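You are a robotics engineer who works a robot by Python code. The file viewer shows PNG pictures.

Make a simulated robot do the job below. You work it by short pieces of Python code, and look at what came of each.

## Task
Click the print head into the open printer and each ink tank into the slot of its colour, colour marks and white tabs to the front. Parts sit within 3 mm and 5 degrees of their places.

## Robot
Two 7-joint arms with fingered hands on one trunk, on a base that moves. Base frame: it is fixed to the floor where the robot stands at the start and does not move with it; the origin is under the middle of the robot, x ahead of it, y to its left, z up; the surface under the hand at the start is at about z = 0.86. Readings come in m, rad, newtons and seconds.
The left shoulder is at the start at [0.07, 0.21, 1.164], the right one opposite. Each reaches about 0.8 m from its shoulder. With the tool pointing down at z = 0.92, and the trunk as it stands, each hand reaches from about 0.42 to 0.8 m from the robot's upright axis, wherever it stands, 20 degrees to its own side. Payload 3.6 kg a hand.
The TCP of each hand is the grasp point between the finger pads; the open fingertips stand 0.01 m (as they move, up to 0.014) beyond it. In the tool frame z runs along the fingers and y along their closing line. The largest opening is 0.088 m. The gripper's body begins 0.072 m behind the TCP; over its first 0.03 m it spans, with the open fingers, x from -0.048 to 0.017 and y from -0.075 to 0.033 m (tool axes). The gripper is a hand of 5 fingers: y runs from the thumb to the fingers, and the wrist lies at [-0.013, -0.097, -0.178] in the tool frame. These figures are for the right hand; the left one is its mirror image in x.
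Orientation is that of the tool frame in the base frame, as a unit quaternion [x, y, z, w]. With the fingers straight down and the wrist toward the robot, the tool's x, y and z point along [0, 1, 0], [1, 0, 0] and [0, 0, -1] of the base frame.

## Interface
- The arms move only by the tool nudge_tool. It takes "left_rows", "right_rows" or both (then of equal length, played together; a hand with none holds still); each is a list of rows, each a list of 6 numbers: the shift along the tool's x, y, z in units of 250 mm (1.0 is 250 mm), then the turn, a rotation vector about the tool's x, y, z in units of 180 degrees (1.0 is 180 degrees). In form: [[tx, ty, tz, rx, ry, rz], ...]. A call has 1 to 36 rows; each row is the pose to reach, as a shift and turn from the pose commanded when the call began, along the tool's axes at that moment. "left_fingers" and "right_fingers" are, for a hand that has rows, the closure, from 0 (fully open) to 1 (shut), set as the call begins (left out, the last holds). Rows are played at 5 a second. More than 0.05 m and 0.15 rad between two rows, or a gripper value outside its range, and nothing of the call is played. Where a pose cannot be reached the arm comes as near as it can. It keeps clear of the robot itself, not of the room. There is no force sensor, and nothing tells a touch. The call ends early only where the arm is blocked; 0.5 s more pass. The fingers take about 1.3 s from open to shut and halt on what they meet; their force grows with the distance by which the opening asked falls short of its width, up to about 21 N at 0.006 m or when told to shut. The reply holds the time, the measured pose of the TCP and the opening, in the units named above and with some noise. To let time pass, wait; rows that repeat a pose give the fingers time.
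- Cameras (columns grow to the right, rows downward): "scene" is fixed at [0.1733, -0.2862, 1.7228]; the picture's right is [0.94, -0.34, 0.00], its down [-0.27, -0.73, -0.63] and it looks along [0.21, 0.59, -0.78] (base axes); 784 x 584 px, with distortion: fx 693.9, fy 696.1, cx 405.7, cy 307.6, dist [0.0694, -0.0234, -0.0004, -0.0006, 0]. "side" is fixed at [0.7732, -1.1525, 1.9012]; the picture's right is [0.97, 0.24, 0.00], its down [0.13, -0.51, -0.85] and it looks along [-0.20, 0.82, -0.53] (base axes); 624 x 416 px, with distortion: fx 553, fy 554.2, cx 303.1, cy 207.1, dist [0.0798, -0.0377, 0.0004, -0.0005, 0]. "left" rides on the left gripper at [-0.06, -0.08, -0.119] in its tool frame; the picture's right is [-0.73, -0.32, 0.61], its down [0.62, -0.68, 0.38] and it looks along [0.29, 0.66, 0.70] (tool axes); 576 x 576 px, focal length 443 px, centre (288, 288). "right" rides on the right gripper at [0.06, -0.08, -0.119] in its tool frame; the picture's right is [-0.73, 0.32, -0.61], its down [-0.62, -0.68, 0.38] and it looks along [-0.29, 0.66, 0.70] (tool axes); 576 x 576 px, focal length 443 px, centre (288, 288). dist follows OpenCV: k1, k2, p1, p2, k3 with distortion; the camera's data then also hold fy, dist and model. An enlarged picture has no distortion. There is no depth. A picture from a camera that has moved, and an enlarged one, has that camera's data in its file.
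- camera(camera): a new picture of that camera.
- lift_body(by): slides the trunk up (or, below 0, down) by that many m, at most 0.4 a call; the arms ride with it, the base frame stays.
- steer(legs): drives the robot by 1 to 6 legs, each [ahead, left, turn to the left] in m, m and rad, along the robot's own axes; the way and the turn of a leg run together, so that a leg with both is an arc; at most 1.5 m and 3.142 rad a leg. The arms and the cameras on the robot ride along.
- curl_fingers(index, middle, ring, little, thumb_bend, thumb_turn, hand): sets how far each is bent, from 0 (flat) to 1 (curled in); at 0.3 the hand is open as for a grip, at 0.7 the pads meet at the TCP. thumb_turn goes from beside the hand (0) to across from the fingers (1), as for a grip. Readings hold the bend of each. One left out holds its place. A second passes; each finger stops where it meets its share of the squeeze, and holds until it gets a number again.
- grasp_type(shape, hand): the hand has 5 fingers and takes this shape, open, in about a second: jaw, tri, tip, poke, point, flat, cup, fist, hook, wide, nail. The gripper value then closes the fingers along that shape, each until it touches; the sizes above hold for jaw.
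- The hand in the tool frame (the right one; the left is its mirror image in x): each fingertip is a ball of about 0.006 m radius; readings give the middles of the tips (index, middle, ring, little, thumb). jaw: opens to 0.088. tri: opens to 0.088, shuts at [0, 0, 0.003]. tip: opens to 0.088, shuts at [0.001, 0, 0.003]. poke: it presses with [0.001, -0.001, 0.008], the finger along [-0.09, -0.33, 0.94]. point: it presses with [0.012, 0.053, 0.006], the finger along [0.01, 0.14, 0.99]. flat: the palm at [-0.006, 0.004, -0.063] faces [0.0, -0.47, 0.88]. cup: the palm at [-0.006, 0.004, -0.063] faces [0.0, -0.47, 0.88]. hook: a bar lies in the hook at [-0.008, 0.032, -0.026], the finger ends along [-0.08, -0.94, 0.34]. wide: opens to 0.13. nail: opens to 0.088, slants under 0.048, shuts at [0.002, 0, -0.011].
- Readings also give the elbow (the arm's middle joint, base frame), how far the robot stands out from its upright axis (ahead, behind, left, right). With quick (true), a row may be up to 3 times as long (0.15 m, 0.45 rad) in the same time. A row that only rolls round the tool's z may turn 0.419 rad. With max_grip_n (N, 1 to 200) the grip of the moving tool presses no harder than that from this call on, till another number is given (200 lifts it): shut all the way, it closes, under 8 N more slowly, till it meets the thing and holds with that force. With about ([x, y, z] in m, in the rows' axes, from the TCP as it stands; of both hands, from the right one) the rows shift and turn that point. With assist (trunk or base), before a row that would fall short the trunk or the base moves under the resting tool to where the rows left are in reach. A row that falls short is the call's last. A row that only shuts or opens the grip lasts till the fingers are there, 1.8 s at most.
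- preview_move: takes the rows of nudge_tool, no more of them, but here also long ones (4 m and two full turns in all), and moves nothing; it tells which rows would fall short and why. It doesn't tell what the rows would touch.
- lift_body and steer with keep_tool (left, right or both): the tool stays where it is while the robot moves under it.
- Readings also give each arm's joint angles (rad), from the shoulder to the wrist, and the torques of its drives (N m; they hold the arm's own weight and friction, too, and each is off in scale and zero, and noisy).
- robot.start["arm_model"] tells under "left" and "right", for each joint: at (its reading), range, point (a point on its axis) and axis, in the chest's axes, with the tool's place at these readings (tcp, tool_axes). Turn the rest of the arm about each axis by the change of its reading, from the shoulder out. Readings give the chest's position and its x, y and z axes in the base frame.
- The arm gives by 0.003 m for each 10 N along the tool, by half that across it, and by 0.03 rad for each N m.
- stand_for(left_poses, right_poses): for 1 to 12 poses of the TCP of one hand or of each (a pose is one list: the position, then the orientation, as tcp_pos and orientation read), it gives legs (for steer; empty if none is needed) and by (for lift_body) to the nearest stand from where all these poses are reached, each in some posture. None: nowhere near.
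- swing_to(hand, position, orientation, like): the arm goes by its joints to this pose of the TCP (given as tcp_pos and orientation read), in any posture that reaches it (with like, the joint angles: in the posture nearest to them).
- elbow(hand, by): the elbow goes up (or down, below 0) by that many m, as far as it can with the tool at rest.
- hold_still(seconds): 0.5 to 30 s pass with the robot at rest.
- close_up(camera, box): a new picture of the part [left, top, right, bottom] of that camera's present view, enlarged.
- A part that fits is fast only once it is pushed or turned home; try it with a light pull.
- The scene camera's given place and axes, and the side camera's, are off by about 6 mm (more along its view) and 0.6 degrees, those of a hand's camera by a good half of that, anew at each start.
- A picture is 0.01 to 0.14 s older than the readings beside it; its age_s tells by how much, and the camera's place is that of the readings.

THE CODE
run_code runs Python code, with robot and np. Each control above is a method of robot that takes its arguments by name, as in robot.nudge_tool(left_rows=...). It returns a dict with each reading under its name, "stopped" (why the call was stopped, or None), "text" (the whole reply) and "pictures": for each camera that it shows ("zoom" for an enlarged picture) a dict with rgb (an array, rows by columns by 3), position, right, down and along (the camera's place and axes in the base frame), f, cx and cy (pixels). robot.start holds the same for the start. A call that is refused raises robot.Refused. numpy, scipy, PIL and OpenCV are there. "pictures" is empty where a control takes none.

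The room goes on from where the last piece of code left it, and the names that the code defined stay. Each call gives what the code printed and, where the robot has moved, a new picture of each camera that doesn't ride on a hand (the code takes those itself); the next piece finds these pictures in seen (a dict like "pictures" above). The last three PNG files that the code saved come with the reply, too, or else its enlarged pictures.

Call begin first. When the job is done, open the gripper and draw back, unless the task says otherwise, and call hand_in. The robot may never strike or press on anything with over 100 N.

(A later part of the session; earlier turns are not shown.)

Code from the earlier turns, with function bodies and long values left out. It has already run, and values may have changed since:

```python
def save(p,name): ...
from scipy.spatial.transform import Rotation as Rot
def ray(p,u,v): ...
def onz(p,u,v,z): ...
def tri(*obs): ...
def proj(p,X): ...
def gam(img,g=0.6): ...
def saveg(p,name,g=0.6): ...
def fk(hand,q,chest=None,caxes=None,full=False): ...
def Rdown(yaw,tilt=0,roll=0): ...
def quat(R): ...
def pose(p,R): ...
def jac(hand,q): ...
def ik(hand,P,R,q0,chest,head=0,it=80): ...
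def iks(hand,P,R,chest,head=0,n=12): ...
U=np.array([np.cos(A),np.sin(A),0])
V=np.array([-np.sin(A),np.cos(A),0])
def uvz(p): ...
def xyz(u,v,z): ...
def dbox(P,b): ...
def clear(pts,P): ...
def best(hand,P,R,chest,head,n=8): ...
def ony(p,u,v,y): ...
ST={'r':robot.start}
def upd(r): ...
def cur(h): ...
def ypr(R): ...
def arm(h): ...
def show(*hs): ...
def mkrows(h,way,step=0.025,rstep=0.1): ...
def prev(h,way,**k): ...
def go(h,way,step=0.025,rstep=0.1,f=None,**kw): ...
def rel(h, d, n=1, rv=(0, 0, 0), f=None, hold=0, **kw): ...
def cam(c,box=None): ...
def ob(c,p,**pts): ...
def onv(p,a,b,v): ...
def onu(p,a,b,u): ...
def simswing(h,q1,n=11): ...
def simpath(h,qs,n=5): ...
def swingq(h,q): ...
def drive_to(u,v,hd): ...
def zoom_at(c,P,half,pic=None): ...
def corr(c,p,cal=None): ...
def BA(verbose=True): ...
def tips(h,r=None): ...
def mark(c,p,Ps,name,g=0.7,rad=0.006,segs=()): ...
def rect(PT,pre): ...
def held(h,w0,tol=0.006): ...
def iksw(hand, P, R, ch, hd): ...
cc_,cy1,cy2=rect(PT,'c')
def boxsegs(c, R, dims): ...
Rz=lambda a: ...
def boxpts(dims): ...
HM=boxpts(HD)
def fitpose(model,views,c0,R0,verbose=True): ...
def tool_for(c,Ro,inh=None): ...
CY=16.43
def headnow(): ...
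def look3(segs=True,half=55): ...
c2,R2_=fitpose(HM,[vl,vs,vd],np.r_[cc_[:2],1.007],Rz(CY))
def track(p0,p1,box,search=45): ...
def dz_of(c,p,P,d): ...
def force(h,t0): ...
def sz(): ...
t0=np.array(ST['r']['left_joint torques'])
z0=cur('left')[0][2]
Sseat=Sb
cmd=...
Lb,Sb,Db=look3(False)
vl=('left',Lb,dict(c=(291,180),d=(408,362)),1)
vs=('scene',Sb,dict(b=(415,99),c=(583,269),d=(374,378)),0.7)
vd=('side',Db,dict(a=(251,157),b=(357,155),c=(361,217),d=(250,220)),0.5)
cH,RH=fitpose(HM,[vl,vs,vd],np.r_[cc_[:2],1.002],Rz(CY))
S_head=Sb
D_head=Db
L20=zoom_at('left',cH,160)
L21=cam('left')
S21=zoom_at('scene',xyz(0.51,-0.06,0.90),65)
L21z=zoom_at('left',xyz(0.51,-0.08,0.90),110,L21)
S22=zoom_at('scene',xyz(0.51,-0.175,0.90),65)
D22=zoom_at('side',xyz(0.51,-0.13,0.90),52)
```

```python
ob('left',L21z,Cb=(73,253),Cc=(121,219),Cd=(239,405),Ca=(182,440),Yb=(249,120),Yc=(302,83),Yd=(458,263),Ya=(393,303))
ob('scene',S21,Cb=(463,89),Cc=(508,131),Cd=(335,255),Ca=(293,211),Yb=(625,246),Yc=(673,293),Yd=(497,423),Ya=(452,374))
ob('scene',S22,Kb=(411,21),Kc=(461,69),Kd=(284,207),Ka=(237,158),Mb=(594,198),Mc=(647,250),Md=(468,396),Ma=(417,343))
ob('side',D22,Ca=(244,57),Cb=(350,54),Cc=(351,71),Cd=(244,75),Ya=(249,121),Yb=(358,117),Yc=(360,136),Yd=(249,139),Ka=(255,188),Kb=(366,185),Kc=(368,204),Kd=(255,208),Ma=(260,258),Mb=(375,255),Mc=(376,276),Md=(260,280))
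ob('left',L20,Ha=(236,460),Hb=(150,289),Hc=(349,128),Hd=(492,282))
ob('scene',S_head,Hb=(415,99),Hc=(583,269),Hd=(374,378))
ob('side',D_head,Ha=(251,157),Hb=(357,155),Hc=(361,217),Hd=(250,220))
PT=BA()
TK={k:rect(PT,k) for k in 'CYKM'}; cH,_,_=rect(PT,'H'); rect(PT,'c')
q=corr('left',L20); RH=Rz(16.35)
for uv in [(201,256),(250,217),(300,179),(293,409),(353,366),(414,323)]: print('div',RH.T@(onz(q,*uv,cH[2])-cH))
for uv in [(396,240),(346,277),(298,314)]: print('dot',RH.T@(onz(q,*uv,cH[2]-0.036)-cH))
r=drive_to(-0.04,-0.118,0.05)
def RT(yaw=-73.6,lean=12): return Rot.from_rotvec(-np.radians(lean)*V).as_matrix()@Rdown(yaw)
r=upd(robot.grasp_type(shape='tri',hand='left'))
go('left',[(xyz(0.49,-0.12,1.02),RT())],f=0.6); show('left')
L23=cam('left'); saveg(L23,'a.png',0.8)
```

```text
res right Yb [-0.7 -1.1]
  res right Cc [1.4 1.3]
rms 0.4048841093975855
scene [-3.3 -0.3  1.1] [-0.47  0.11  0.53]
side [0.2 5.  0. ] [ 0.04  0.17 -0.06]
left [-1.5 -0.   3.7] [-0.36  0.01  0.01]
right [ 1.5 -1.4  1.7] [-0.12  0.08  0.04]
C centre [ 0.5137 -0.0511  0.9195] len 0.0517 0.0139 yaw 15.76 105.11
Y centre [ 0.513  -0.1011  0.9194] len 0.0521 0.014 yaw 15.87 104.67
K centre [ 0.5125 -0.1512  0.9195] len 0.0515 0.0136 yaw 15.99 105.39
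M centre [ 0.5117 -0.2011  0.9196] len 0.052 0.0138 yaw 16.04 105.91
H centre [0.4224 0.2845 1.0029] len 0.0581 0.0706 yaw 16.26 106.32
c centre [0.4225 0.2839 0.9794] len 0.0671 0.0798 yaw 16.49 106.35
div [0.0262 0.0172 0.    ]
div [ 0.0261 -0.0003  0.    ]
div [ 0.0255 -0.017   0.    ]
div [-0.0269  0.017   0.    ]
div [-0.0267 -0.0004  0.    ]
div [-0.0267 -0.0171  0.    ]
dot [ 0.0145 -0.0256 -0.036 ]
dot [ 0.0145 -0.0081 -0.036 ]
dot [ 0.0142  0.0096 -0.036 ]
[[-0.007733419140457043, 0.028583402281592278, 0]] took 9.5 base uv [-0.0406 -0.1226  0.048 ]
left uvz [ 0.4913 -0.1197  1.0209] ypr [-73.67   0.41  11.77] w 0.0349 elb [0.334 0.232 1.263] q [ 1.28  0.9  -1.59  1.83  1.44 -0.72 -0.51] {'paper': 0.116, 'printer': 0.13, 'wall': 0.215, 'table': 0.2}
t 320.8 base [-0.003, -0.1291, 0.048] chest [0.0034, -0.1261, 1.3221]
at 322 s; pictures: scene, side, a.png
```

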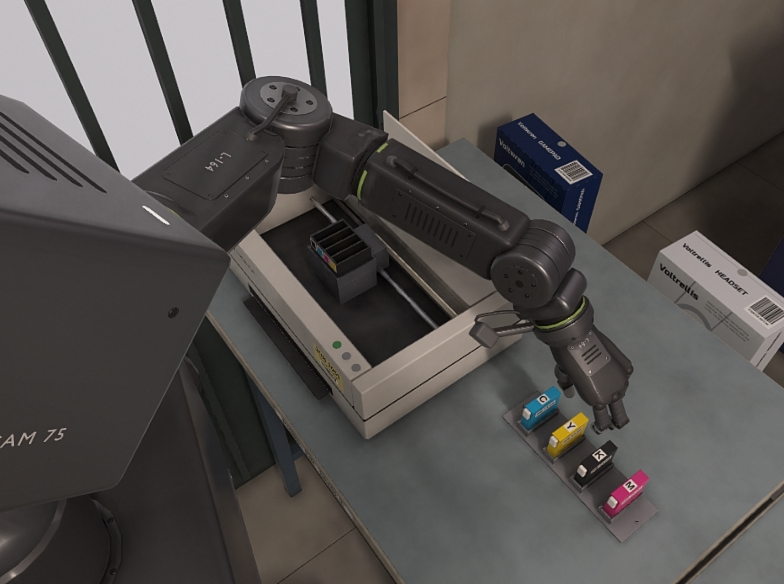

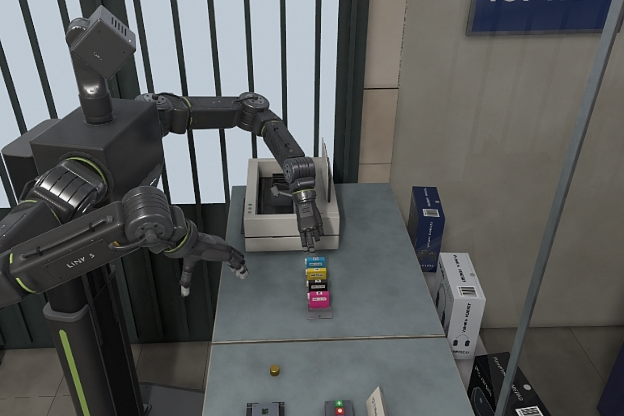

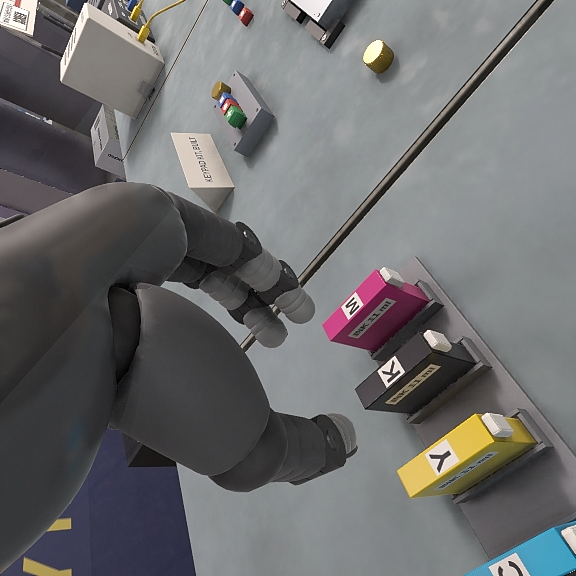

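```python
TD=(0.052,0.014,0.054); TM=boxpts(TD); TY=15.9; HY=16.35
mark('left',L23,[PT[k+j] for k in 'CYKM' for j in 'abcd'],'a.png',rad=0.0002)
SL={k:cH+Rz(HY)@np.array([0,dv,0]) for k,dv in zip('KCMY',(0.0255,0.0085,-0.0085,-0.0255))}
W1=xyz(0.48,-0.03,1.06); W2=xyz(0.44,0.12,1.075)
way=[(W1,RT()),(W2,None),(np.r_[SL['K'][:2],1.075],None),(np.r_[SL['K'][:2],1.03],None)]
prev('left',way)
go('left',way[:2]); show('left')
go('left',[(xyz(0.425,0.24,1.075),None)]); show('left')
```

```text
preview 21 every row is in reach
left fingertips at the last pose, as now bent (base frame): [[0.313, 0.395, 1.023], [0.325, 0.399, 1.027], [0.32, 0.428, 1.078], [0.327, 0.431, 1.084], [0.305, 0.443, 1.026]]
left uvz [0.4382 0.1205 1.0736] ypr [-73.67   0.23  12.21] w 0.0349 elb [0.17  0.362 1.32 ] q [ 1.22  1.63 -1.48  2.01  2.02 -0.85 -1.27] {'paper': 0.076, 'printer': 0.124, 'wall': 0.084, 'table': 0.254}
t 327.4 base [-0.003, -0.1291, 0.048] chest [0.0021, -0.1253, 1.3245]
left uvz [0.4257 0.2399 1.075 ] ypr [-73.59  -0.15  12.28] w 0.0349 elb [0.119 0.371 1.336] q [ 1.22  1.8  -1.51  1.78  2.29 -1.04 -1.72] {'paper': 0.089, 'printer': 0.123, 'wall': 0.074, 'table': 0.253}
t 329.4 base [-0.003, -0.1291, 0.048] chest [0.0018, -0.1255, 1.3181]
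at 330 s; pictures: scene, side, a.png
```

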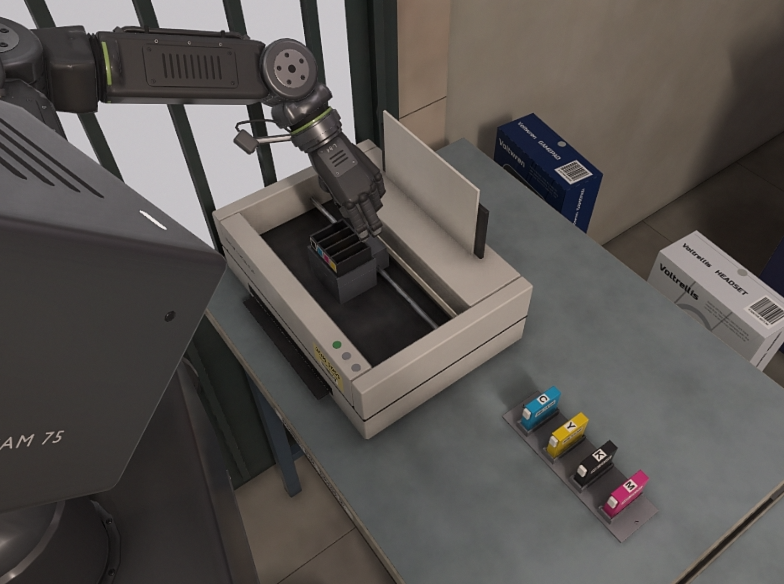

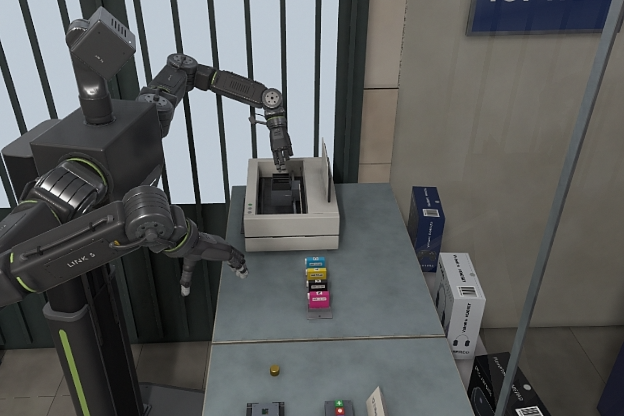

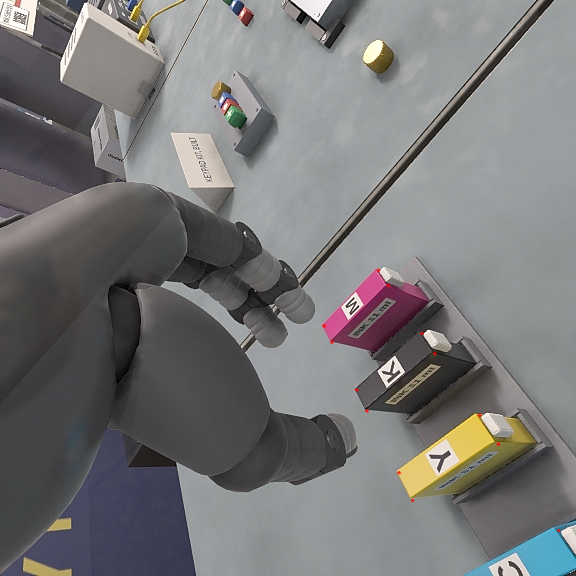

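```python
go('left',[(np.r_[SL['K'][:2],1.06],RT())]); show('left'); print(ST['r']['stands out'])
L24=cam('left',[200,200,576,576]); mark('left',L24,[PT['H'+j] for j in 'abcd']+[PT['c'+j] for j in 'abcd'],'a.png',rad=0.0001)
go('left',[(xyz(0.43,0.24,1.075),RT()),(W2,None),(W1,None),(xyz(0.51,-0.14,0.99),None)]); show('left')
def above_tank(k,dz):
    return TK[k][0]+[0,0,dz]-0.001*U, RT(TY-90)
go('left',[above_tank('K',0.02)],step=0.012); show('left')
p=cam('left',[200,200,576,576]); mark('left',p,list(tips('left')[[0,1,4]]),'b.png',segs=boxsegs(TK['K'][0],Rz(TY),TD)[1])
s=zoom_at('scene',TK['K'][0],65); mark('scene',s,list(tips('left')[[0,1,4]]),'c.png')
print(ST['r']['left_fingertips'])
```

```text
left uvz [0.4211 0.3097 1.0605] ypr [-73.61  -0.2   11.8 ] w 0.0349 elb [0.124 0.373 1.334] q [ 1.21  1.79 -1.57  1.54  2.39 -1.16 -1.95] {'paper': 0.089, 'printer': 0.108, 'wall': 0.05, 'table': 0.238}
t 332.9 base [-0.003, -0.1291, 0.048] chest [0.002, -0.1254, 1.3181]
[0.489, 0.267, 0.679, 0.577]
left uvz [ 0.5112 -0.1391  0.9872] ypr [-73.54   0.36  12.  ] w 0.0349 elb [0.347 0.205 1.242] q [ 1.21  0.79 -1.59  1.66  1.44 -0.67 -0.58] {'paper': 0.103, 'printer': 0.124, 'wall': 0.244, 'table': 0.165}
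t 339.8 base [-0.003, -0.1291, 0.048] chest [0.0034, -0.1261, 1.3253]
left uvz [ 0.5111 -0.1513  0.938 ] ypr [-74.22   0.57  11.9 ] w 0.0349 elb [0.352 0.182 1.22 ] q [ 1.16  0.7  -1.63  1.54  1.45 -0.59 -0.64] {'paper': 0.101, 'printer': 0.106, 'wall': 0.265, 'table': 0.117}
t 341.7 base [-0.003, -0.1291, 0.048] chest [0.0034, -0.1263, 1.3232]
[[-0.0068, 0.0237, 0.004], [0.0073, 0.0226, 0.0028], [0.0214, -0.0071, -0.0464], [0.0305, -0.0069, -0.0512], [0.0, -0.0248, 0.0025]]
at 344 s; pictures: scene, side, a.png, b.png, c.png
```

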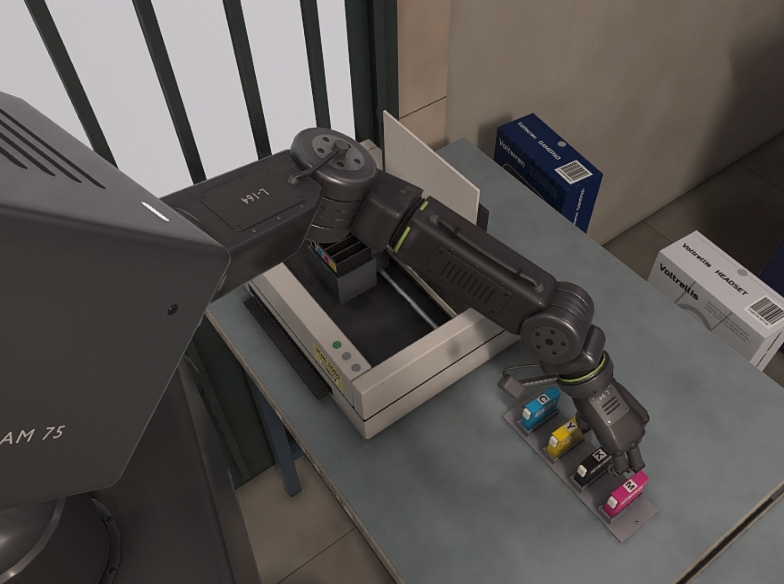

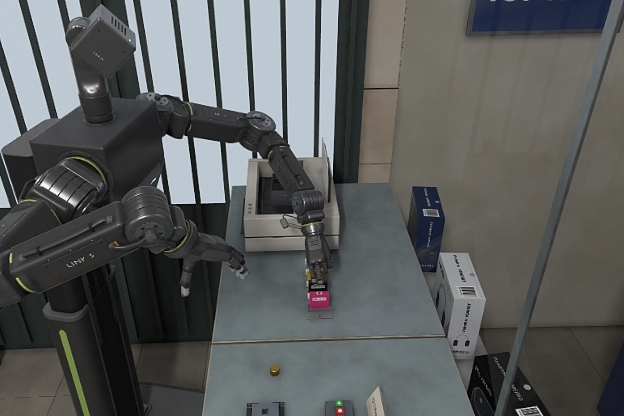

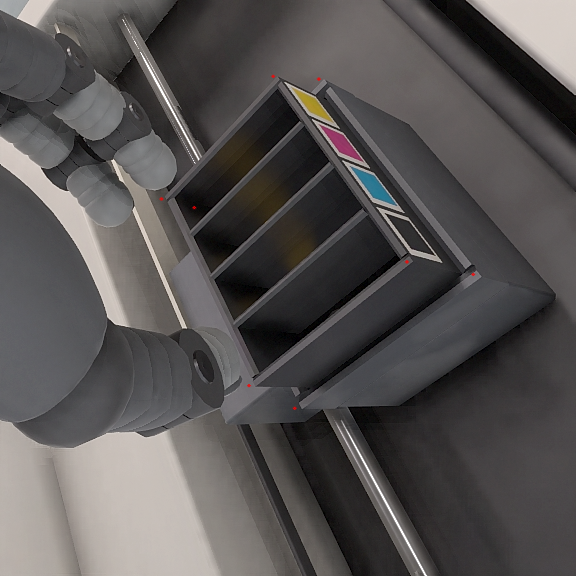

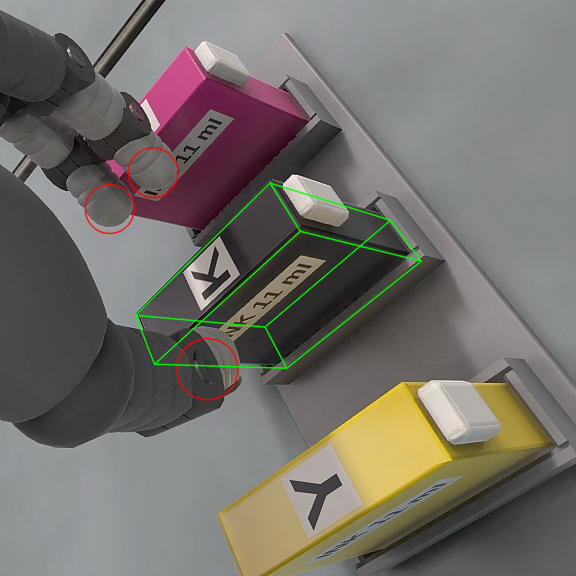

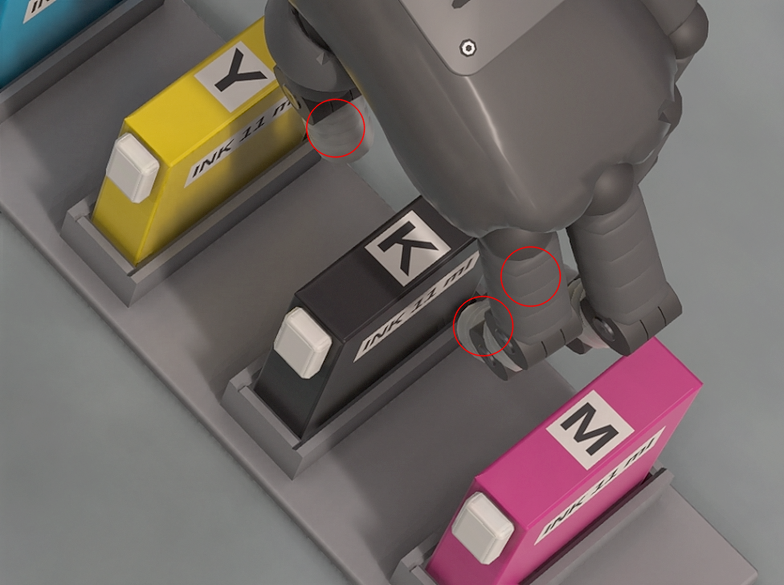

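```python
ob('left',L24,Ha=(410,257),Hb=(255,385),Hc=(167,197),Hd=(280,76),ca=(480,275),cd=(325,81),cb=(300,409),cab=(555,296))
go('left',[above_tank('K',-0.008)],step=0.008,f=0.66); show('left')
rel('left',[0,0,0],f=1.0,hold=3); held('left',0.013); print(ST['r']['left_bend'])
pA=cam('left',[200,200,576,576]); mark('left',pA,[],'a.png',segs=boxsegs(TK['K'][0],Rz(TY),TD)[1])
rel('left',[0,0,0.005],n=3,hold=10); held('left',0.013)
rel('left',[0,0,-0.002],n=1,hold=5); held('left',0.013)
rel('left',[0,0,0.002],n=1,hold=5); held('left',0.013); show('left')
pB=cam('left',[200,200,576,576]); saveg(pB,'b.png',0.7)
d=zoom_at('side',TK['K'][0],50); saveg(d,'c.png',0.7)
```

```text
left uvz [ 0.514  -0.1514  0.9127] ypr [-74.25   0.29  12.21] w 0.0308 elb [0.344 0.174 1.204] q [ 1.1   0.68 -1.63  1.47  1.46 -0.55 -0.7 ] {'paper': 0.102, 'printer': 0.085, 'wall': 0.272, 'table': 0.091}
t 346.8 base [-0.003, -0.1291, 0.048] chest [0.0034, -0.1262, 1.3232]
  w 0.0054 [ 0.0066  0.003   0.0066  0.0022 -0.0062 -0.0518 -0.0069 -0.057  -0.0142  0.0031]
[0.68, 0.7, 1.0, 1.0, 0.63, 1.0]
  w 0.0057 [ 0.0072  0.0034  0.0076  0.0027 -0.0044 -0.0552 -0.0047 -0.0592 -0.0136  0.0022]
  w 0.0057 [ 0.0072  0.0034  0.0076  0.0027 -0.0044 -0.0552 -0.0047 -0.0592 -0.0136  0.0022]
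  w 0.0057 [ 0.0072  0.0034  0.0076  0.0027 -0.0044 -0.0552 -0.0047 -0.0592 -0.0136  0.0022]
left uvz [ 0.5132 -0.1508  0.9171] ypr [-74.01   0.38  12.22] w 0.0057 elb [0.347 0.175 1.208] q [ 1.11  0.68 -1.62  1.48  1.45 -0.55 -0.69] {'paper': 0.102, 'printer': 0.088, 'wall': 0.271, 'table': 0.095}
t 356.9 base [-0.003, -0.1291, 0.048] chest [0.0033, -0.1264, 1.3231]
at 359 s; pictures: scene, side, a.png, b.png, c.png
```

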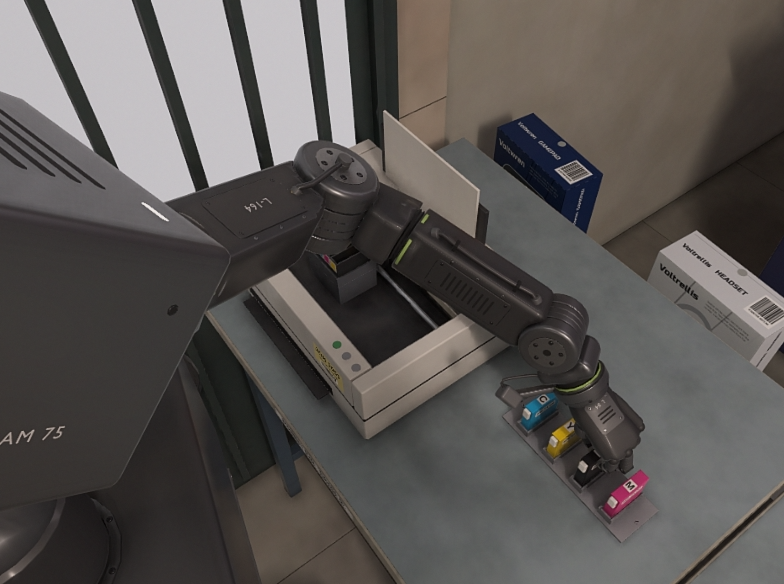

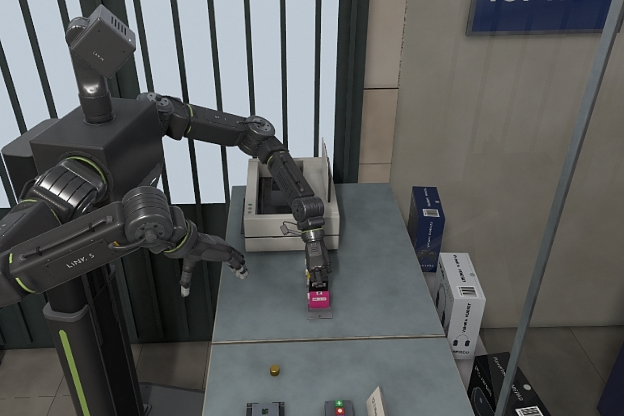

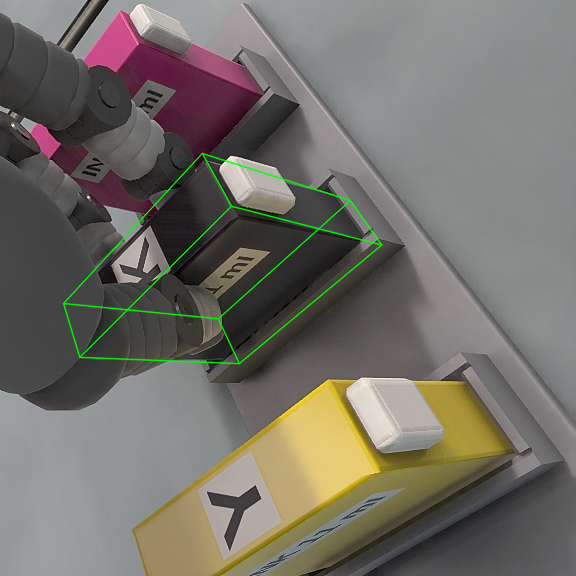

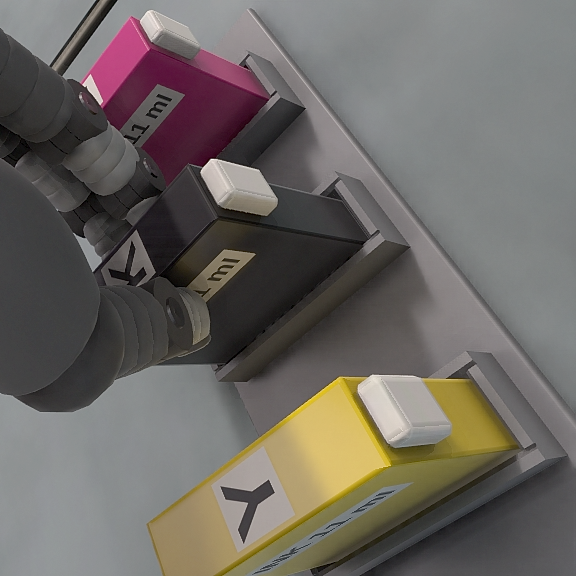

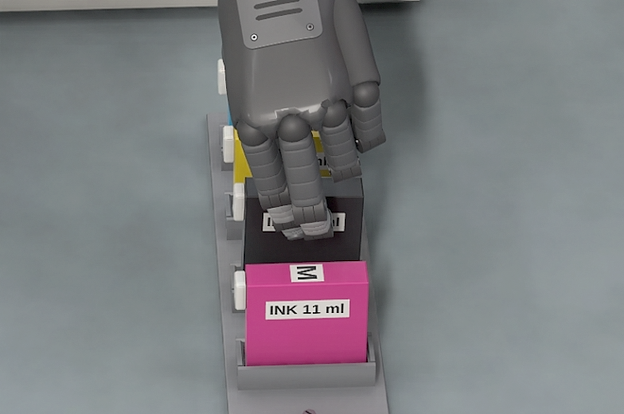

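```python
def lz(): return cam('left',[200,200,576,576])
for k in range(3):
    r=upd(robot.hold_still(seconds=3)); p=lz()
    print(track(pB,p,(195,150,285,225)),track(pB,p,(120,140,175,205)),track(pB,p,(350,365,460,455))); held('left',0.013)
    rel('left',[0,0,0.001*(1 if k%2 else -1)],n=1,hold=2)
saveg(p,'a.png',0.7)
print(ST['r']['text'])
```

```text
(array([0.0107, 0.011 ]), 0.9991183280944824) (array([-0.008 ,  0.0389]), 0.9958774447441101) (array([0.0859, 0.1229]), 0.9938306212425232)
  w 0.0057 [ 0.0072  0.0034  0.0076  0.0035 -0.0044 -0.0552 -0.0047 -0.0592 -0.0136  0.0022]
(array([ 8.2953, -3.7338]), 0.9757745265960693) (array([ 15.2019, -11.1282]), 0.836963415145874) (array([-3.7697,  1.8249]), 0.9823219776153564)
  w 0.0053 [ 0.0077  0.0037  0.0083  0.0036 -0.0044 -0.0552 -0.0047 -0.0592 -0.0126  0.0026]
(array([14.0337, -3.5907]), 0.9692472219467163) (array([ 24.0816, -18.9955]), 0.8259299993515015) (array([2.0004, 2.2342]), 0.9863397479057312)
  w 0.0047 [ 0.0069  0.0028  0.0083  0.0023 -0.0044 -0.0552 -0.0047 -0.0592 -0.0145  0.0019]
time_s: 376.6
left_tcp_pos: [0.5351, 0.0051, 0.9162]
left_orientation: [0.985, 0.138, 0.106, -0.018]
left_gripper_width: 0.0048
left_shape: tri
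left_bend: [0.68, 0.68, 1.0, 1.0, 0.64, 1.0]
left_fingertips: [[-0.007, 0.0068, 0.0042], [0.009, 0.0081, 0.0033], [0.0217, -0.0044, -0.0552], [0.0311, -0.0047, -0.0592], [-0.0005, -0.0135, 0.0021]]
left_joint angles: [1.107, 0.684, -1.625, 1.487, 1.447, -0.55, -0.688]
left_joint torques: [12.99, 2.01, 5.11, 1.64, -0.04, 0.47, 0.09]
left_elbow: [0.2796, 0.2712, 1.206]
right_tcp_pos: [0.4369, -0.4522, 1.2691]
right_orientation: [0.335, 0.942, -0.002, 0.002]
right_gripper_width: 0.0788
right_shape: jaw
right_bend: [0.31, 0.3, 0.3, 0.31, 0.38, 0.97]
right_fingertips: [[0.0057, 0.049, 0.0026], [-0.0086, 0.05, 0.0037], [-0.0242, 0.0502, -0.0001], [-0.0365, 0.0477, -0.0155], [0.0001, -0.0501, 0.0003]]
right_joint angles: [2.555, 1.532, -2.161, 1.951, 1.991, -1.319, -0.387]
right_joint torques: [5.54, -10.6, 4.65, -1.2, 0.18, 0.72, 0.09]
right_elbow: [0.1303, -0.6346, 1.3447]
left joints allow a turn about the tool's z of: [2.443, 0.0]
trunk travel left (down, up): [-0.858, 0.082]
robot x, y, heading: [-0.003, -0.1291, 0.048]
stands out: [0.58, 0.267, 0.448, 0.579]
chest position: [0.0019, -0.1263, 1.3233]
chest axes: [[0.9987, 0.05, -0.0025], [-0.05, 0.9987, 0.0009], [0.0025, -0.0008, 1.0]]
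at 377 s; pictures: scene, side, a.png
```

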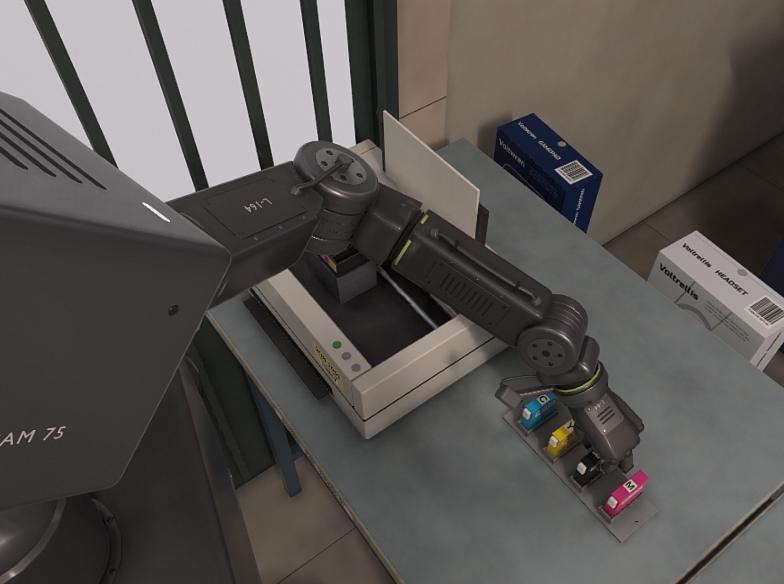

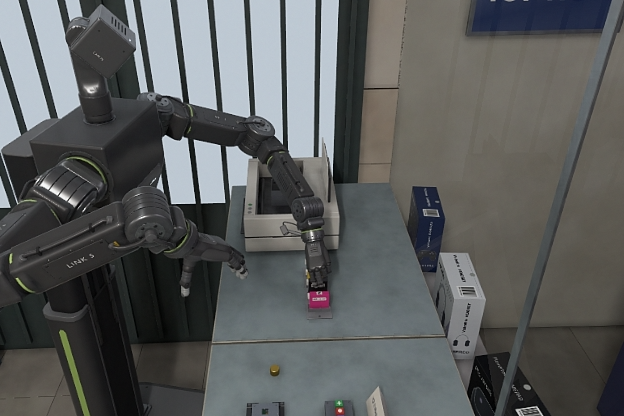

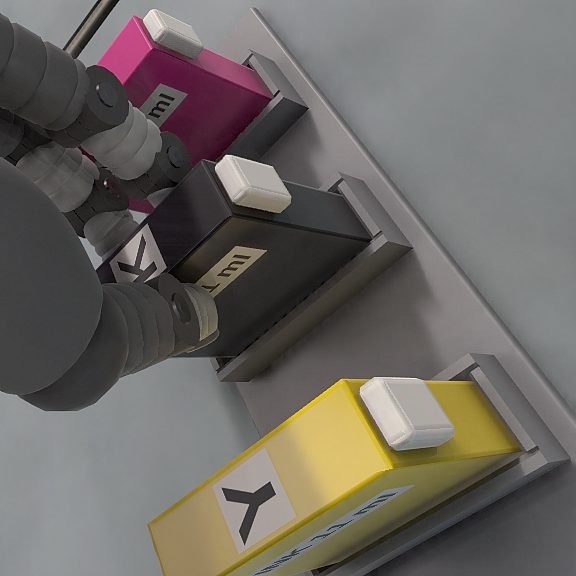

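```python
rel('left',[0,0,-0.004],n=2,hold=1); rel('left',[0,0,0],f=0.66,hold=3); show('left'); held('left',0.013)
go('left',[above_tank('K',-0.008)],step=0.008); show('left')
p0=lz()
rel('left',[0,0,0],f=0.875,hold=5); held('left',0.013); print(ST['r']['left_bend'])
pA=lz(); saveg(pA,'a.png',0.7)
def rep(p): print([ (a.round(1),round(b,2)) for a,b in (track(pA,p,(212,148,300,220)),track(pA,p,(140,125,195,190)),track(pA,p,(340,365,450,455)))], ST['r']['left_gripper_width'], np.array(ST['r']['left_fingertips'])[[0,1,4]].ravel())
rep(p0)
for dz,hold in [(0.005,5),(-0.001,3),(0.001,3),(-0.001,3),(0.002,10)]:
    rel('left',[0,0,dz],n=2,hold=hold); p=lz(); rep(p)
saveg(p,'b.png',0.7); show('left')
```

```text
left uvz [ 0.5119 -0.1517  0.9119] ypr [-74.01   0.36  12.33] w 0.0283 elb [0.343 0.178 1.204] q [ 1.1   0.68 -1.62  1.48  1.45 -0.55 -0.7 ] {'paper': 0.102, 'printer': 0.085, 'wall': 0.272, 'table': 0.09}
t 382.1 base [-0.003, -0.1291, 0.048] chest [0.0038, -0.1265, 1.3228]
  w 0.0283 [ 0.0214  0.0031  0.0206  0.0035 -0.0056 -0.0453 -0.007  -0.0531 -0.0218  0.0026]
left uvz [ 0.5116 -0.1513  0.9109] ypr [-74.05  -0.05  11.93] w 0.0283 elb [0.342 0.18  1.205] q [ 1.09  0.68 -1.62  1.47  1.47 -0.55 -0.71] {'paper': 0.101, 'printer': 0.083, 'wall': 0.271, 'table': 0.089}
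t 383.3 base [-0.003, -0.1291, 0.048] chest [0.0038, -0.1265, 1.3229]
  w 0.0112 [ 0.0125  0.0035  0.0123  0.0032 -0.0052 -0.0517 -0.0063 -0.056  -0.012   0.003 ]
[0.64, 0.65, 0.99, 1.0, 0.65, 1.0]
[(array([0.7, 3.2]), 0.98), (array([-15.4, -27. ]), 0.38), (array([-0.5, -1. ]), 0.99)] 0.0112 [-0.0075  0.0125  0.0035  0.0068  0.0123  0.0032 -0.0008 -0.012   0.003 ]
[(array([-0.2, -0. ]), 0.98), (array([-1.7,  1.1]), 0.89), (array([16.6,  1.4]), 0.94)] 0.0113 [-0.0067  0.0119  0.0039  0.0077  0.0124  0.0027 -0.0008 -0.012   0.003 ]
[(array([-0.3, -0. ]), 0.98), (array([-1.7,  1.1]), 0.9), (array([15.6,  2.5]), 0.96)] 0.0113 [-0.0067  0.0119  0.0039  0.0077  0.0124  0.0027 -0.0008 -0.012   0.003 ]
[(array([-0.2, -0. ]), 0.98), (array([-1.7,  1.1]), 0.89), (array([16.6,  2.8]), 0.94)] 0.0113 [-0.0067  0.0119  0.0039  0.0077  0.0124  0.0027 -0.0008 -0.012   0.003 ]
[(array([-0.2, -0. ]), 0.98), (array([-1.7,  1.1]), 0.9), (array([15.9,  2.7]), 0.96)] 0.0113 [-0.0067  0.0119  0.0039  0.0077  0.0124  0.0027 -0.0008 -0.012   0.003 ]
[(array([-0.3,  0. ]), 0.98), (array([-1.6,  1.2]), 0.87), (array([21.5,  0.1]), 0.93)] 0.0113 [-0.0067  0.0119  0.0039  0.0077  0.0124  0.0027 -0.0008 -0.012   0.003 ]
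left uvz [ 0.5137 -0.1515  0.9172] ypr [-74.06  -0.07  12.05] w 0.0113 elb [0.344 0.176 1.208] q [ 1.1   0.69 -1.61  1.49  1.46 -0.56 -0.7 ] {'paper': 0.101, 'printer': 0.088, 'wall': 0.269, 'table': 0.096}
t 399.4 base [-0.003, -0.1291, 0.048] chest [0.0038, -0.1265, 1.3228]
at 400 s; pictures: scene, side, a.png, b.png
```

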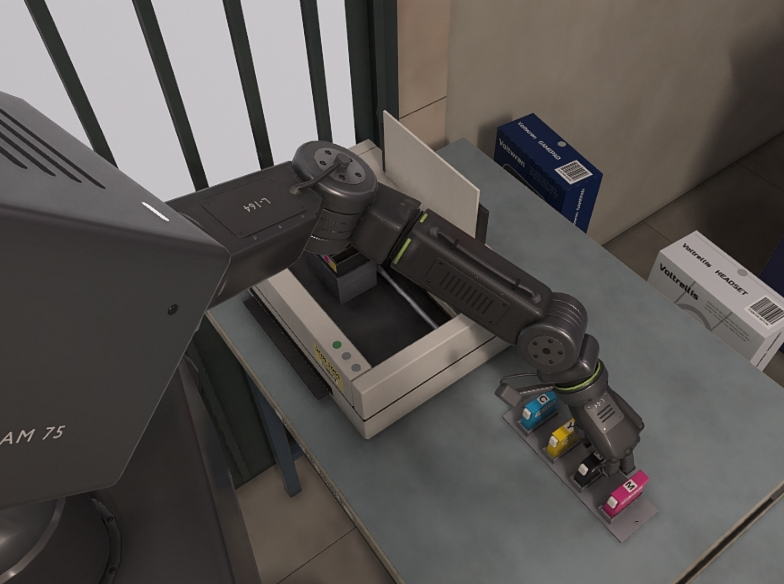

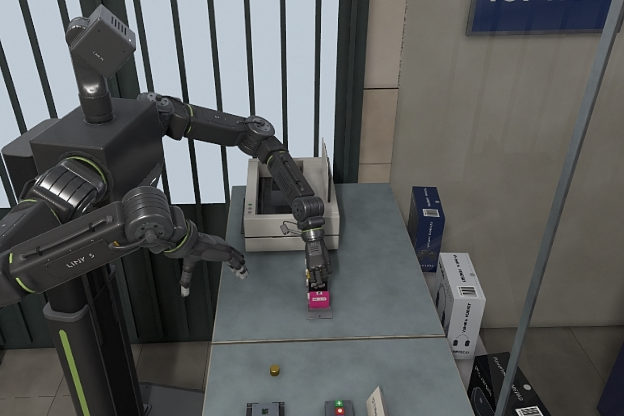

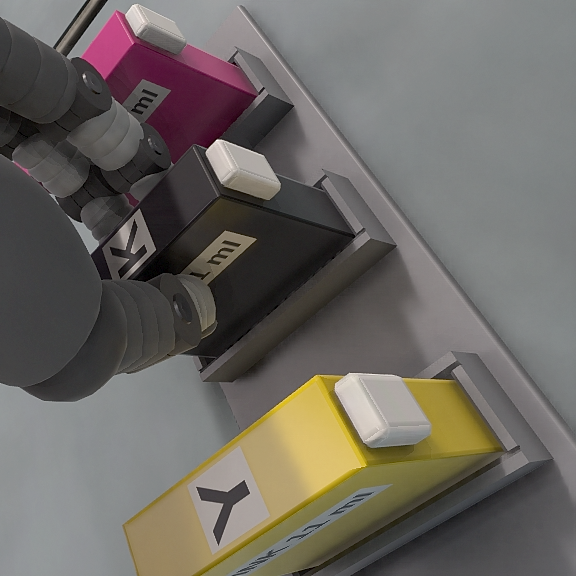

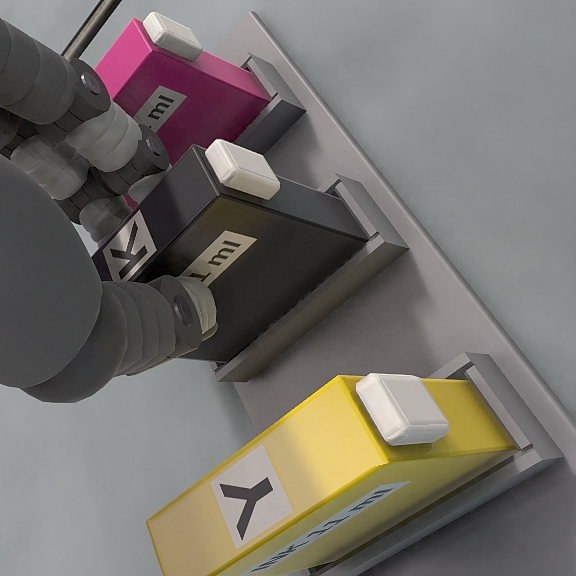

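```python
def inhand(p,ref,box=(212,148,300,220)):
    d,s=track(ref,p,box); print('  in-hand shift px',d.round(1),round(s,2),'w',ST['r']['left_gripper_width']); return np.linalg.norm(d)<8 and s>0.6
rel('left',[0,0,0.012],n=4); p=lz(); ok=inhand(p,pA)
if ok:
    rel('left',[0,0,0.05],n=6,hold=1); p=lz(); inhand(p,pA)
show('left'); P,R=cur('left')
Lk=p; saveg(Lk,'a.png',0.6)
Sk=zoom_at('scene',P-[0,0,0.02],65); saveg(Sk,'b.png',0.6)
Dk=zoom_at('side',P-[0,0,0.02],50); saveg(Dk,'c.png',0.6)
```

```text
in-hand shift px [-0.2  0. ] 0.96 w 0.0113
  in-hand shift px [-0.5 -1.2] 0.92 w 0.0113
left uvz [ 0.5107 -0.1507  0.9805] ypr [-74.06  -0.07  12.05] w 0.0113 elb [0.35  0.194 1.238] q [ 1.22  0.75 -1.6   1.63  1.46 -0.65 -0.59] {'paper': 0.103, 'printer': 0.13, 'wall': 0.253, 'table': 0.157}
t 406.6 base [-0.003, -0.1291, 0.048] chest [0.0038, -0.1264, 1.3229]
at 410 s; pictures: scene, side, a.png, b.png, c.png
```

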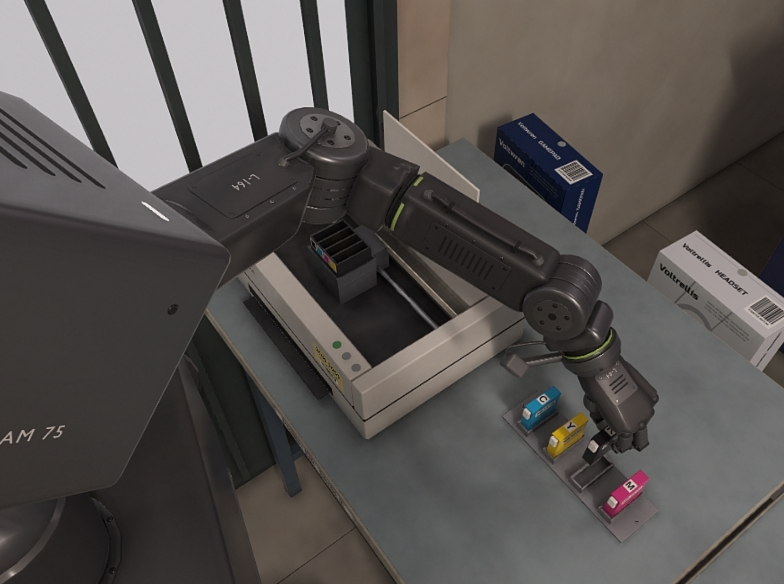

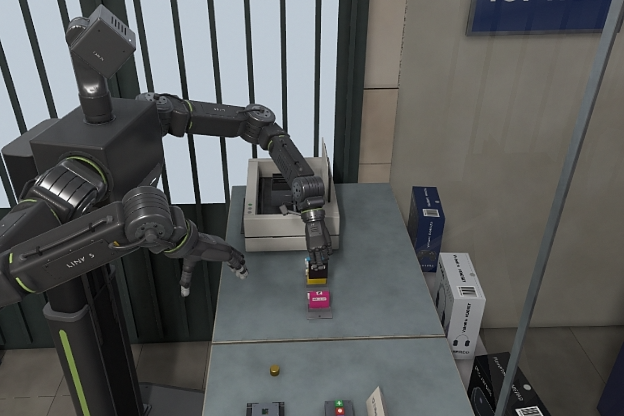

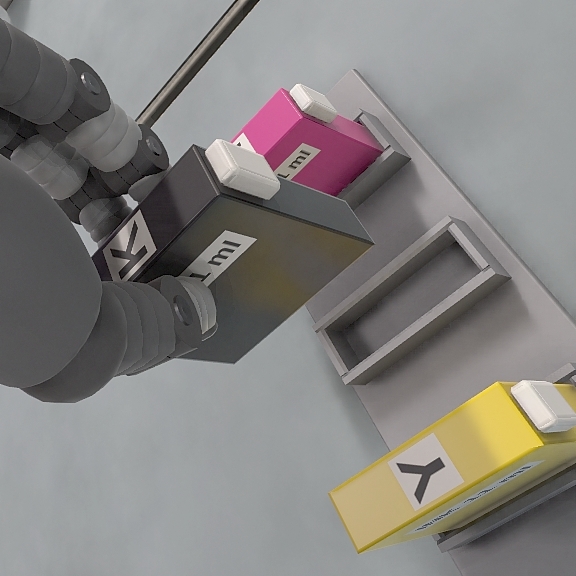

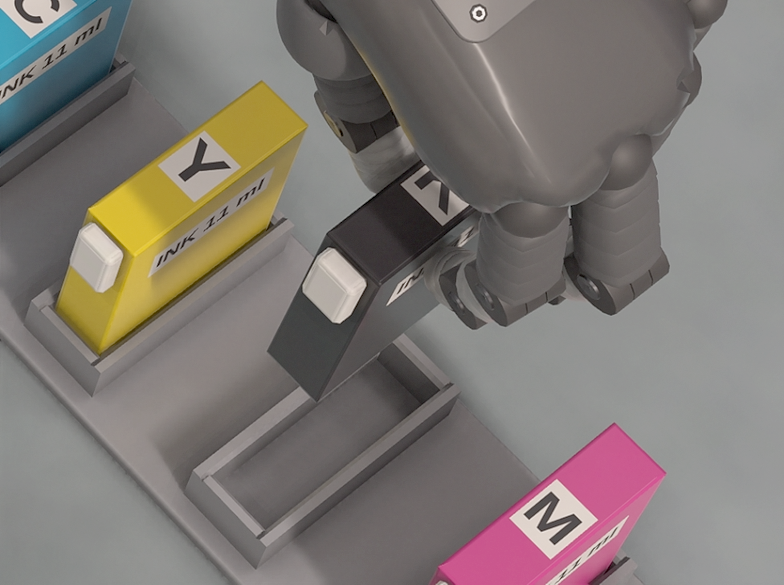

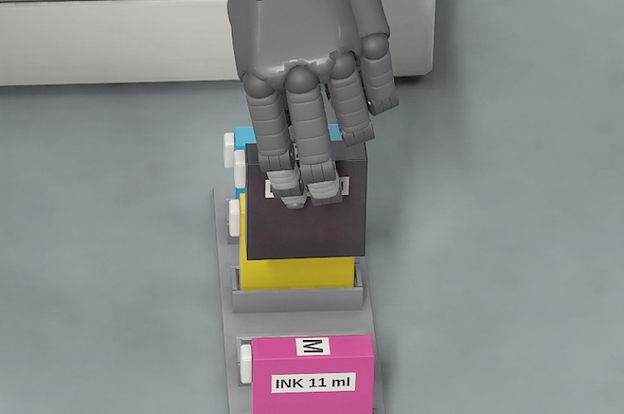

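```python
vl=('left',Lk,dict(d=(193,144),a=(219,193),ab=(375,243),db=(345,201),bb=(234,363)),1)
vs=('scene',Sk,dict(a=(328,232),d=(379,286),ab=(267,351),db=(317,402)),0.7)
vd=('side',Dk,dict(a=(245,144),d=(246,163),c=(366,160),b=(365,141),db=(248,260),cb=(365,257)),0.5)
for h in (0.052,0.054,0.056):
    c2,R2_=fitpose(boxpts((0.052,0.014,h)),[vl,vs,vd],P+[0,0,0.008],Rz(TY))
print(uvz(tri((corr('scene',Sk),379,286),(corr('side',Dk),246,163))[0]-tri((corr('scene',Sk),317,402),(corr('side',Dk),248,260))[0]))
c1,R1_=fitpose(TM,[vl],P+[0,0,0.008],Rz(TY))
c2,R2_=fitpose(TM,[vl,vs,vd],P+[0,0,0.008],Rz(TY))
INH=(R.T@(c2-P),R.T@R2_); print(INH); pRef=Lk
for P_ in [xyz(0.50,-0.10,1.05),xyz(0.46,0.04,1.07),xyz(0.43,0.17,1.07)]:
    go('left',[(P_,RT())],step=0.016); 
    if not inhand(lz(),pRef): print('CHECK'); break
show('left')
```

```text
fit [ 0.5118 -0.1526  0.9869] yaw,pitch,roll [16.45  0.57  2.3 ] res mm [ 0.6  0.3  0.6  0.5 -0.2 -0.2 -0.2 -0.6 -0.3  0.2  0.2  0.2  0.5  0.2  0.1 -0.3  0.1 -0.2  0.   0.   0.2  0.4  0.3  0.6 -0.1  0.2 -0.7 -0.9 -0.5
 -0.8]
fit [ 0.5116 -0.1527  0.9878] yaw,pitch,roll [16.13 -0.08  2.  ] res mm [ 0.2 -0.   0.3  0.3  0.1  0.2  0.1 -0.2 -0.2  0.1  0.2  0.1  0.5  0.   0.3  0.   0.2  0.2 -0.  -0.2  0.1  0.1  0.2  0.1 -0.1 -0.2 -0.5 -0.3 -0.3
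 -0.3]
fit [ 0.5115 -0.1529  0.9887] yaw,pitch,roll [15.82 -0.7   1.71] res mm [-0.1 -0.3 -0.   0.1  0.4  0.6  0.5  0.2 -0.2 -0.1  0.2 -0.1  0.4 -0.1  0.4  0.4  0.3  0.6 -0.1 -0.5  0.  -0.1  0.2 -0.3 -0.1 -0.6 -0.3  0.3 -0.1
  0.1]
[-0.0014 -0.0021  0.0554]
fit [ 0.5123 -0.1538  0.9867] yaw,pitch,roll [16.41  0.14  2.57] res mm [ 0.1 -0.1 -0.   0.  -0.1  0.1  0.  -0.2  0.1  0. ]
fit [ 0.5116 -0.1527  0.9878] yaw,pitch,roll [16.13 -0.08  2.  ] res mm [ 0.2 -0.   0.3  0.3  0.1  0.2  0.1 -0.2 -0.2  0.1  0.2  0.1  0.5  0.   0.3  0.   0.2  0.2 -0.  -0.2  0.1  0.1  0.2  0.1 -0.1 -0.2 -0.5 -0.3 -0.3
 -0.3]
(array([ 0.0025,  0.002 , -0.0069]), array([[ 0.9783,  0.0043,  0.2074],
       [-0.0032, -0.9993,  0.036 ],
       [ 0.2074, -0.0359, -0.9776]]))
  in-hand shift px [-0.   0.2] 0.94 w 0.0113
  in-hand shift px [-0.2  0.3] 0.85 w 0.0113
  in-hand shift px [0.9 0.9] 0.93 w 0.0113
left uvz [0.4308 0.1686 1.0699] ypr [-73.52   0.59  12.03] w 0.0113 elb [0.142 0.369 1.327] q [ 1.21  1.72 -1.49  1.94  2.13 -0.9  -1.46] {'paper': 0.081, 'printer': 0.118, 'wall': 0.078, 'table': 0.248}
t 420.6 base [-0.003, -0.1291, 0.048] chest [0.0028, -0.125, 1.3204]
at 422 s; pictures: scene, side, 332_zoom.png, 334_zoom.png, 336_zoom.png
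```

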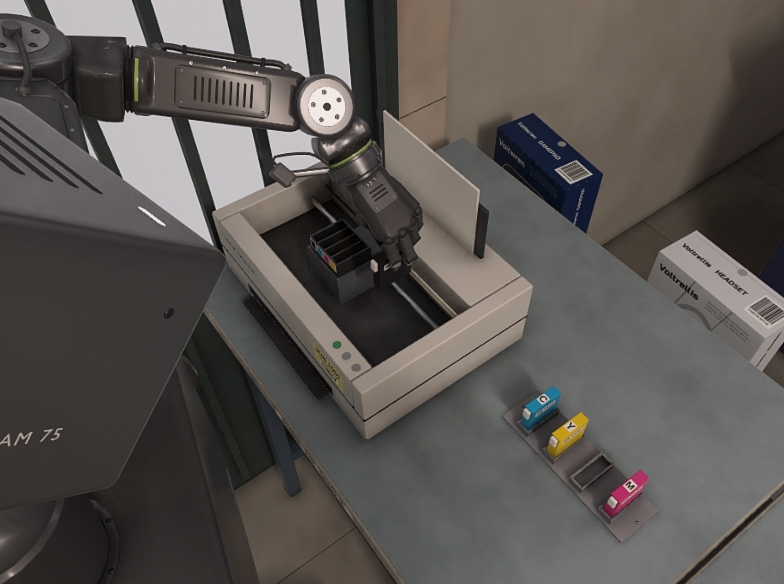

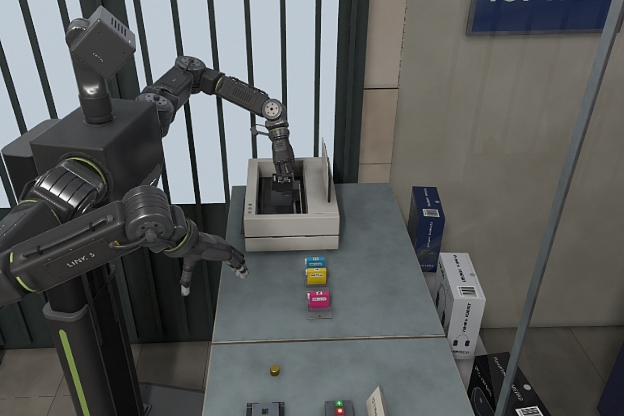

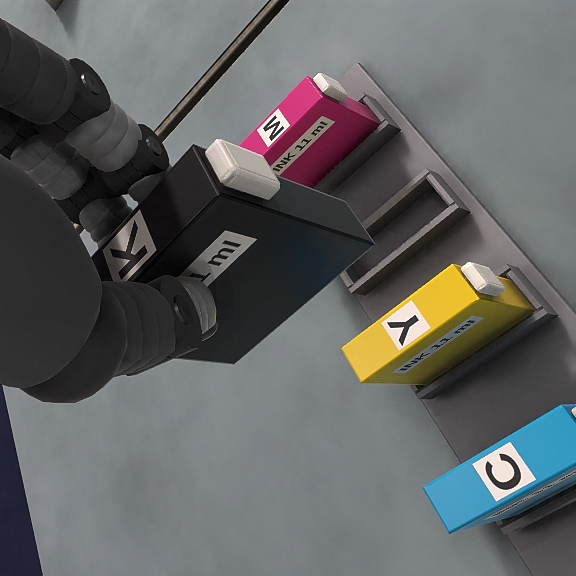

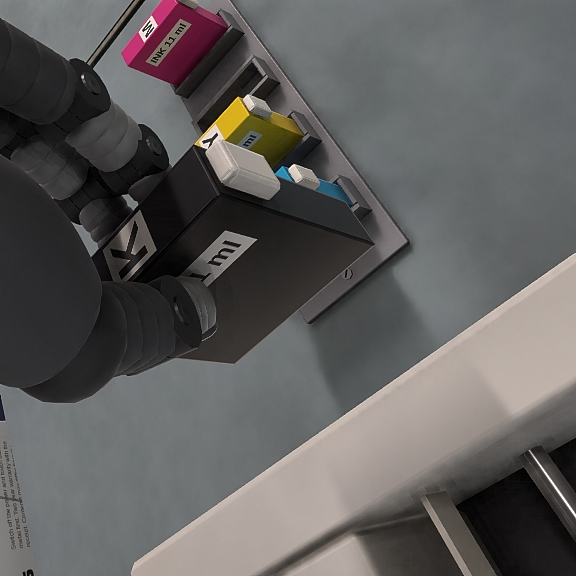

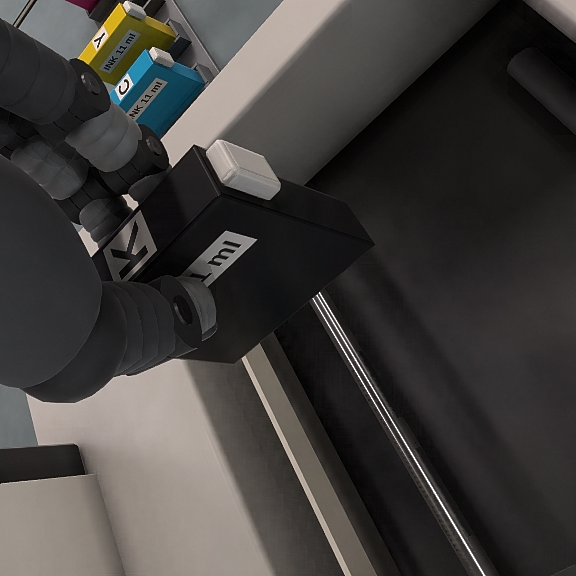

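```python
TD=(0.052,0.014,0.0545); TM=boxpts(TD)
def tanknow():
    P,R=cur('left'); return P+R@INH[0],R@INH[1]
def lookT(marks=True):
    c,R=tanknow(); print('pred top',uvz(c),'bottom',uvz(c+R@[0,0,-TD[2]]),Rot.from_matrix(R).as_euler('ZYX',degrees=True).round(2))
    C=boxsegs(c,R,TD)[0]+[PT['H'+j] for j in 'abcd']
    a=lz(); b=zoom_at('scene',xyz(0.42,0.295,1.02),65); d=zoom_at('side',xyz(0.42,0.284,1.01),50)
    for cn,p,n in(('left',a,'a.png'),('scene',b,'b.png'),('side',d,'c.png')): mark(cn,p,C if marks else [],n,g=0.6,rad=0.0001)
    return a,b,d
def hover(k,gap): return tool_for(SL[k]+[0,0,TD[2]+gap],Rz(HY))
go('left',[hover('K',0.02)],step=0.016); go('left',[hover('K',0.006)],step=0.007); show('left'); print('slot',uvz(SL['K']))
La,Sa,Da=lookT(); inhand(La,pRef)
```

```text
left uvz [0.4221 0.3118 1.0576] ypr [-73.68  -2.1   11.88] w 0.0113 elb [0.122 0.372 1.33 ] q [ 1.24  1.78 -1.6   1.5   2.43 -1.18 -1.99] {'paper': 0.088, 'printer': 0.104, 'wall': 0.04, 'table': 0.234}
t 427.5 base [-0.003, -0.1291, 0.048] chest [0.0015, -0.1238, 1.3184]
slot [0.4227 0.31   1.0029]
pred top [0.4231 0.31   1.065 ] bottom [0.4231 0.31   1.0105] [16.5   0.09  0.  ]
  in-hand shift px [1.  1.3] 0.84 w 0.0113
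at 430 s; pictures: scene, side, a.png, b.png, c.png
```

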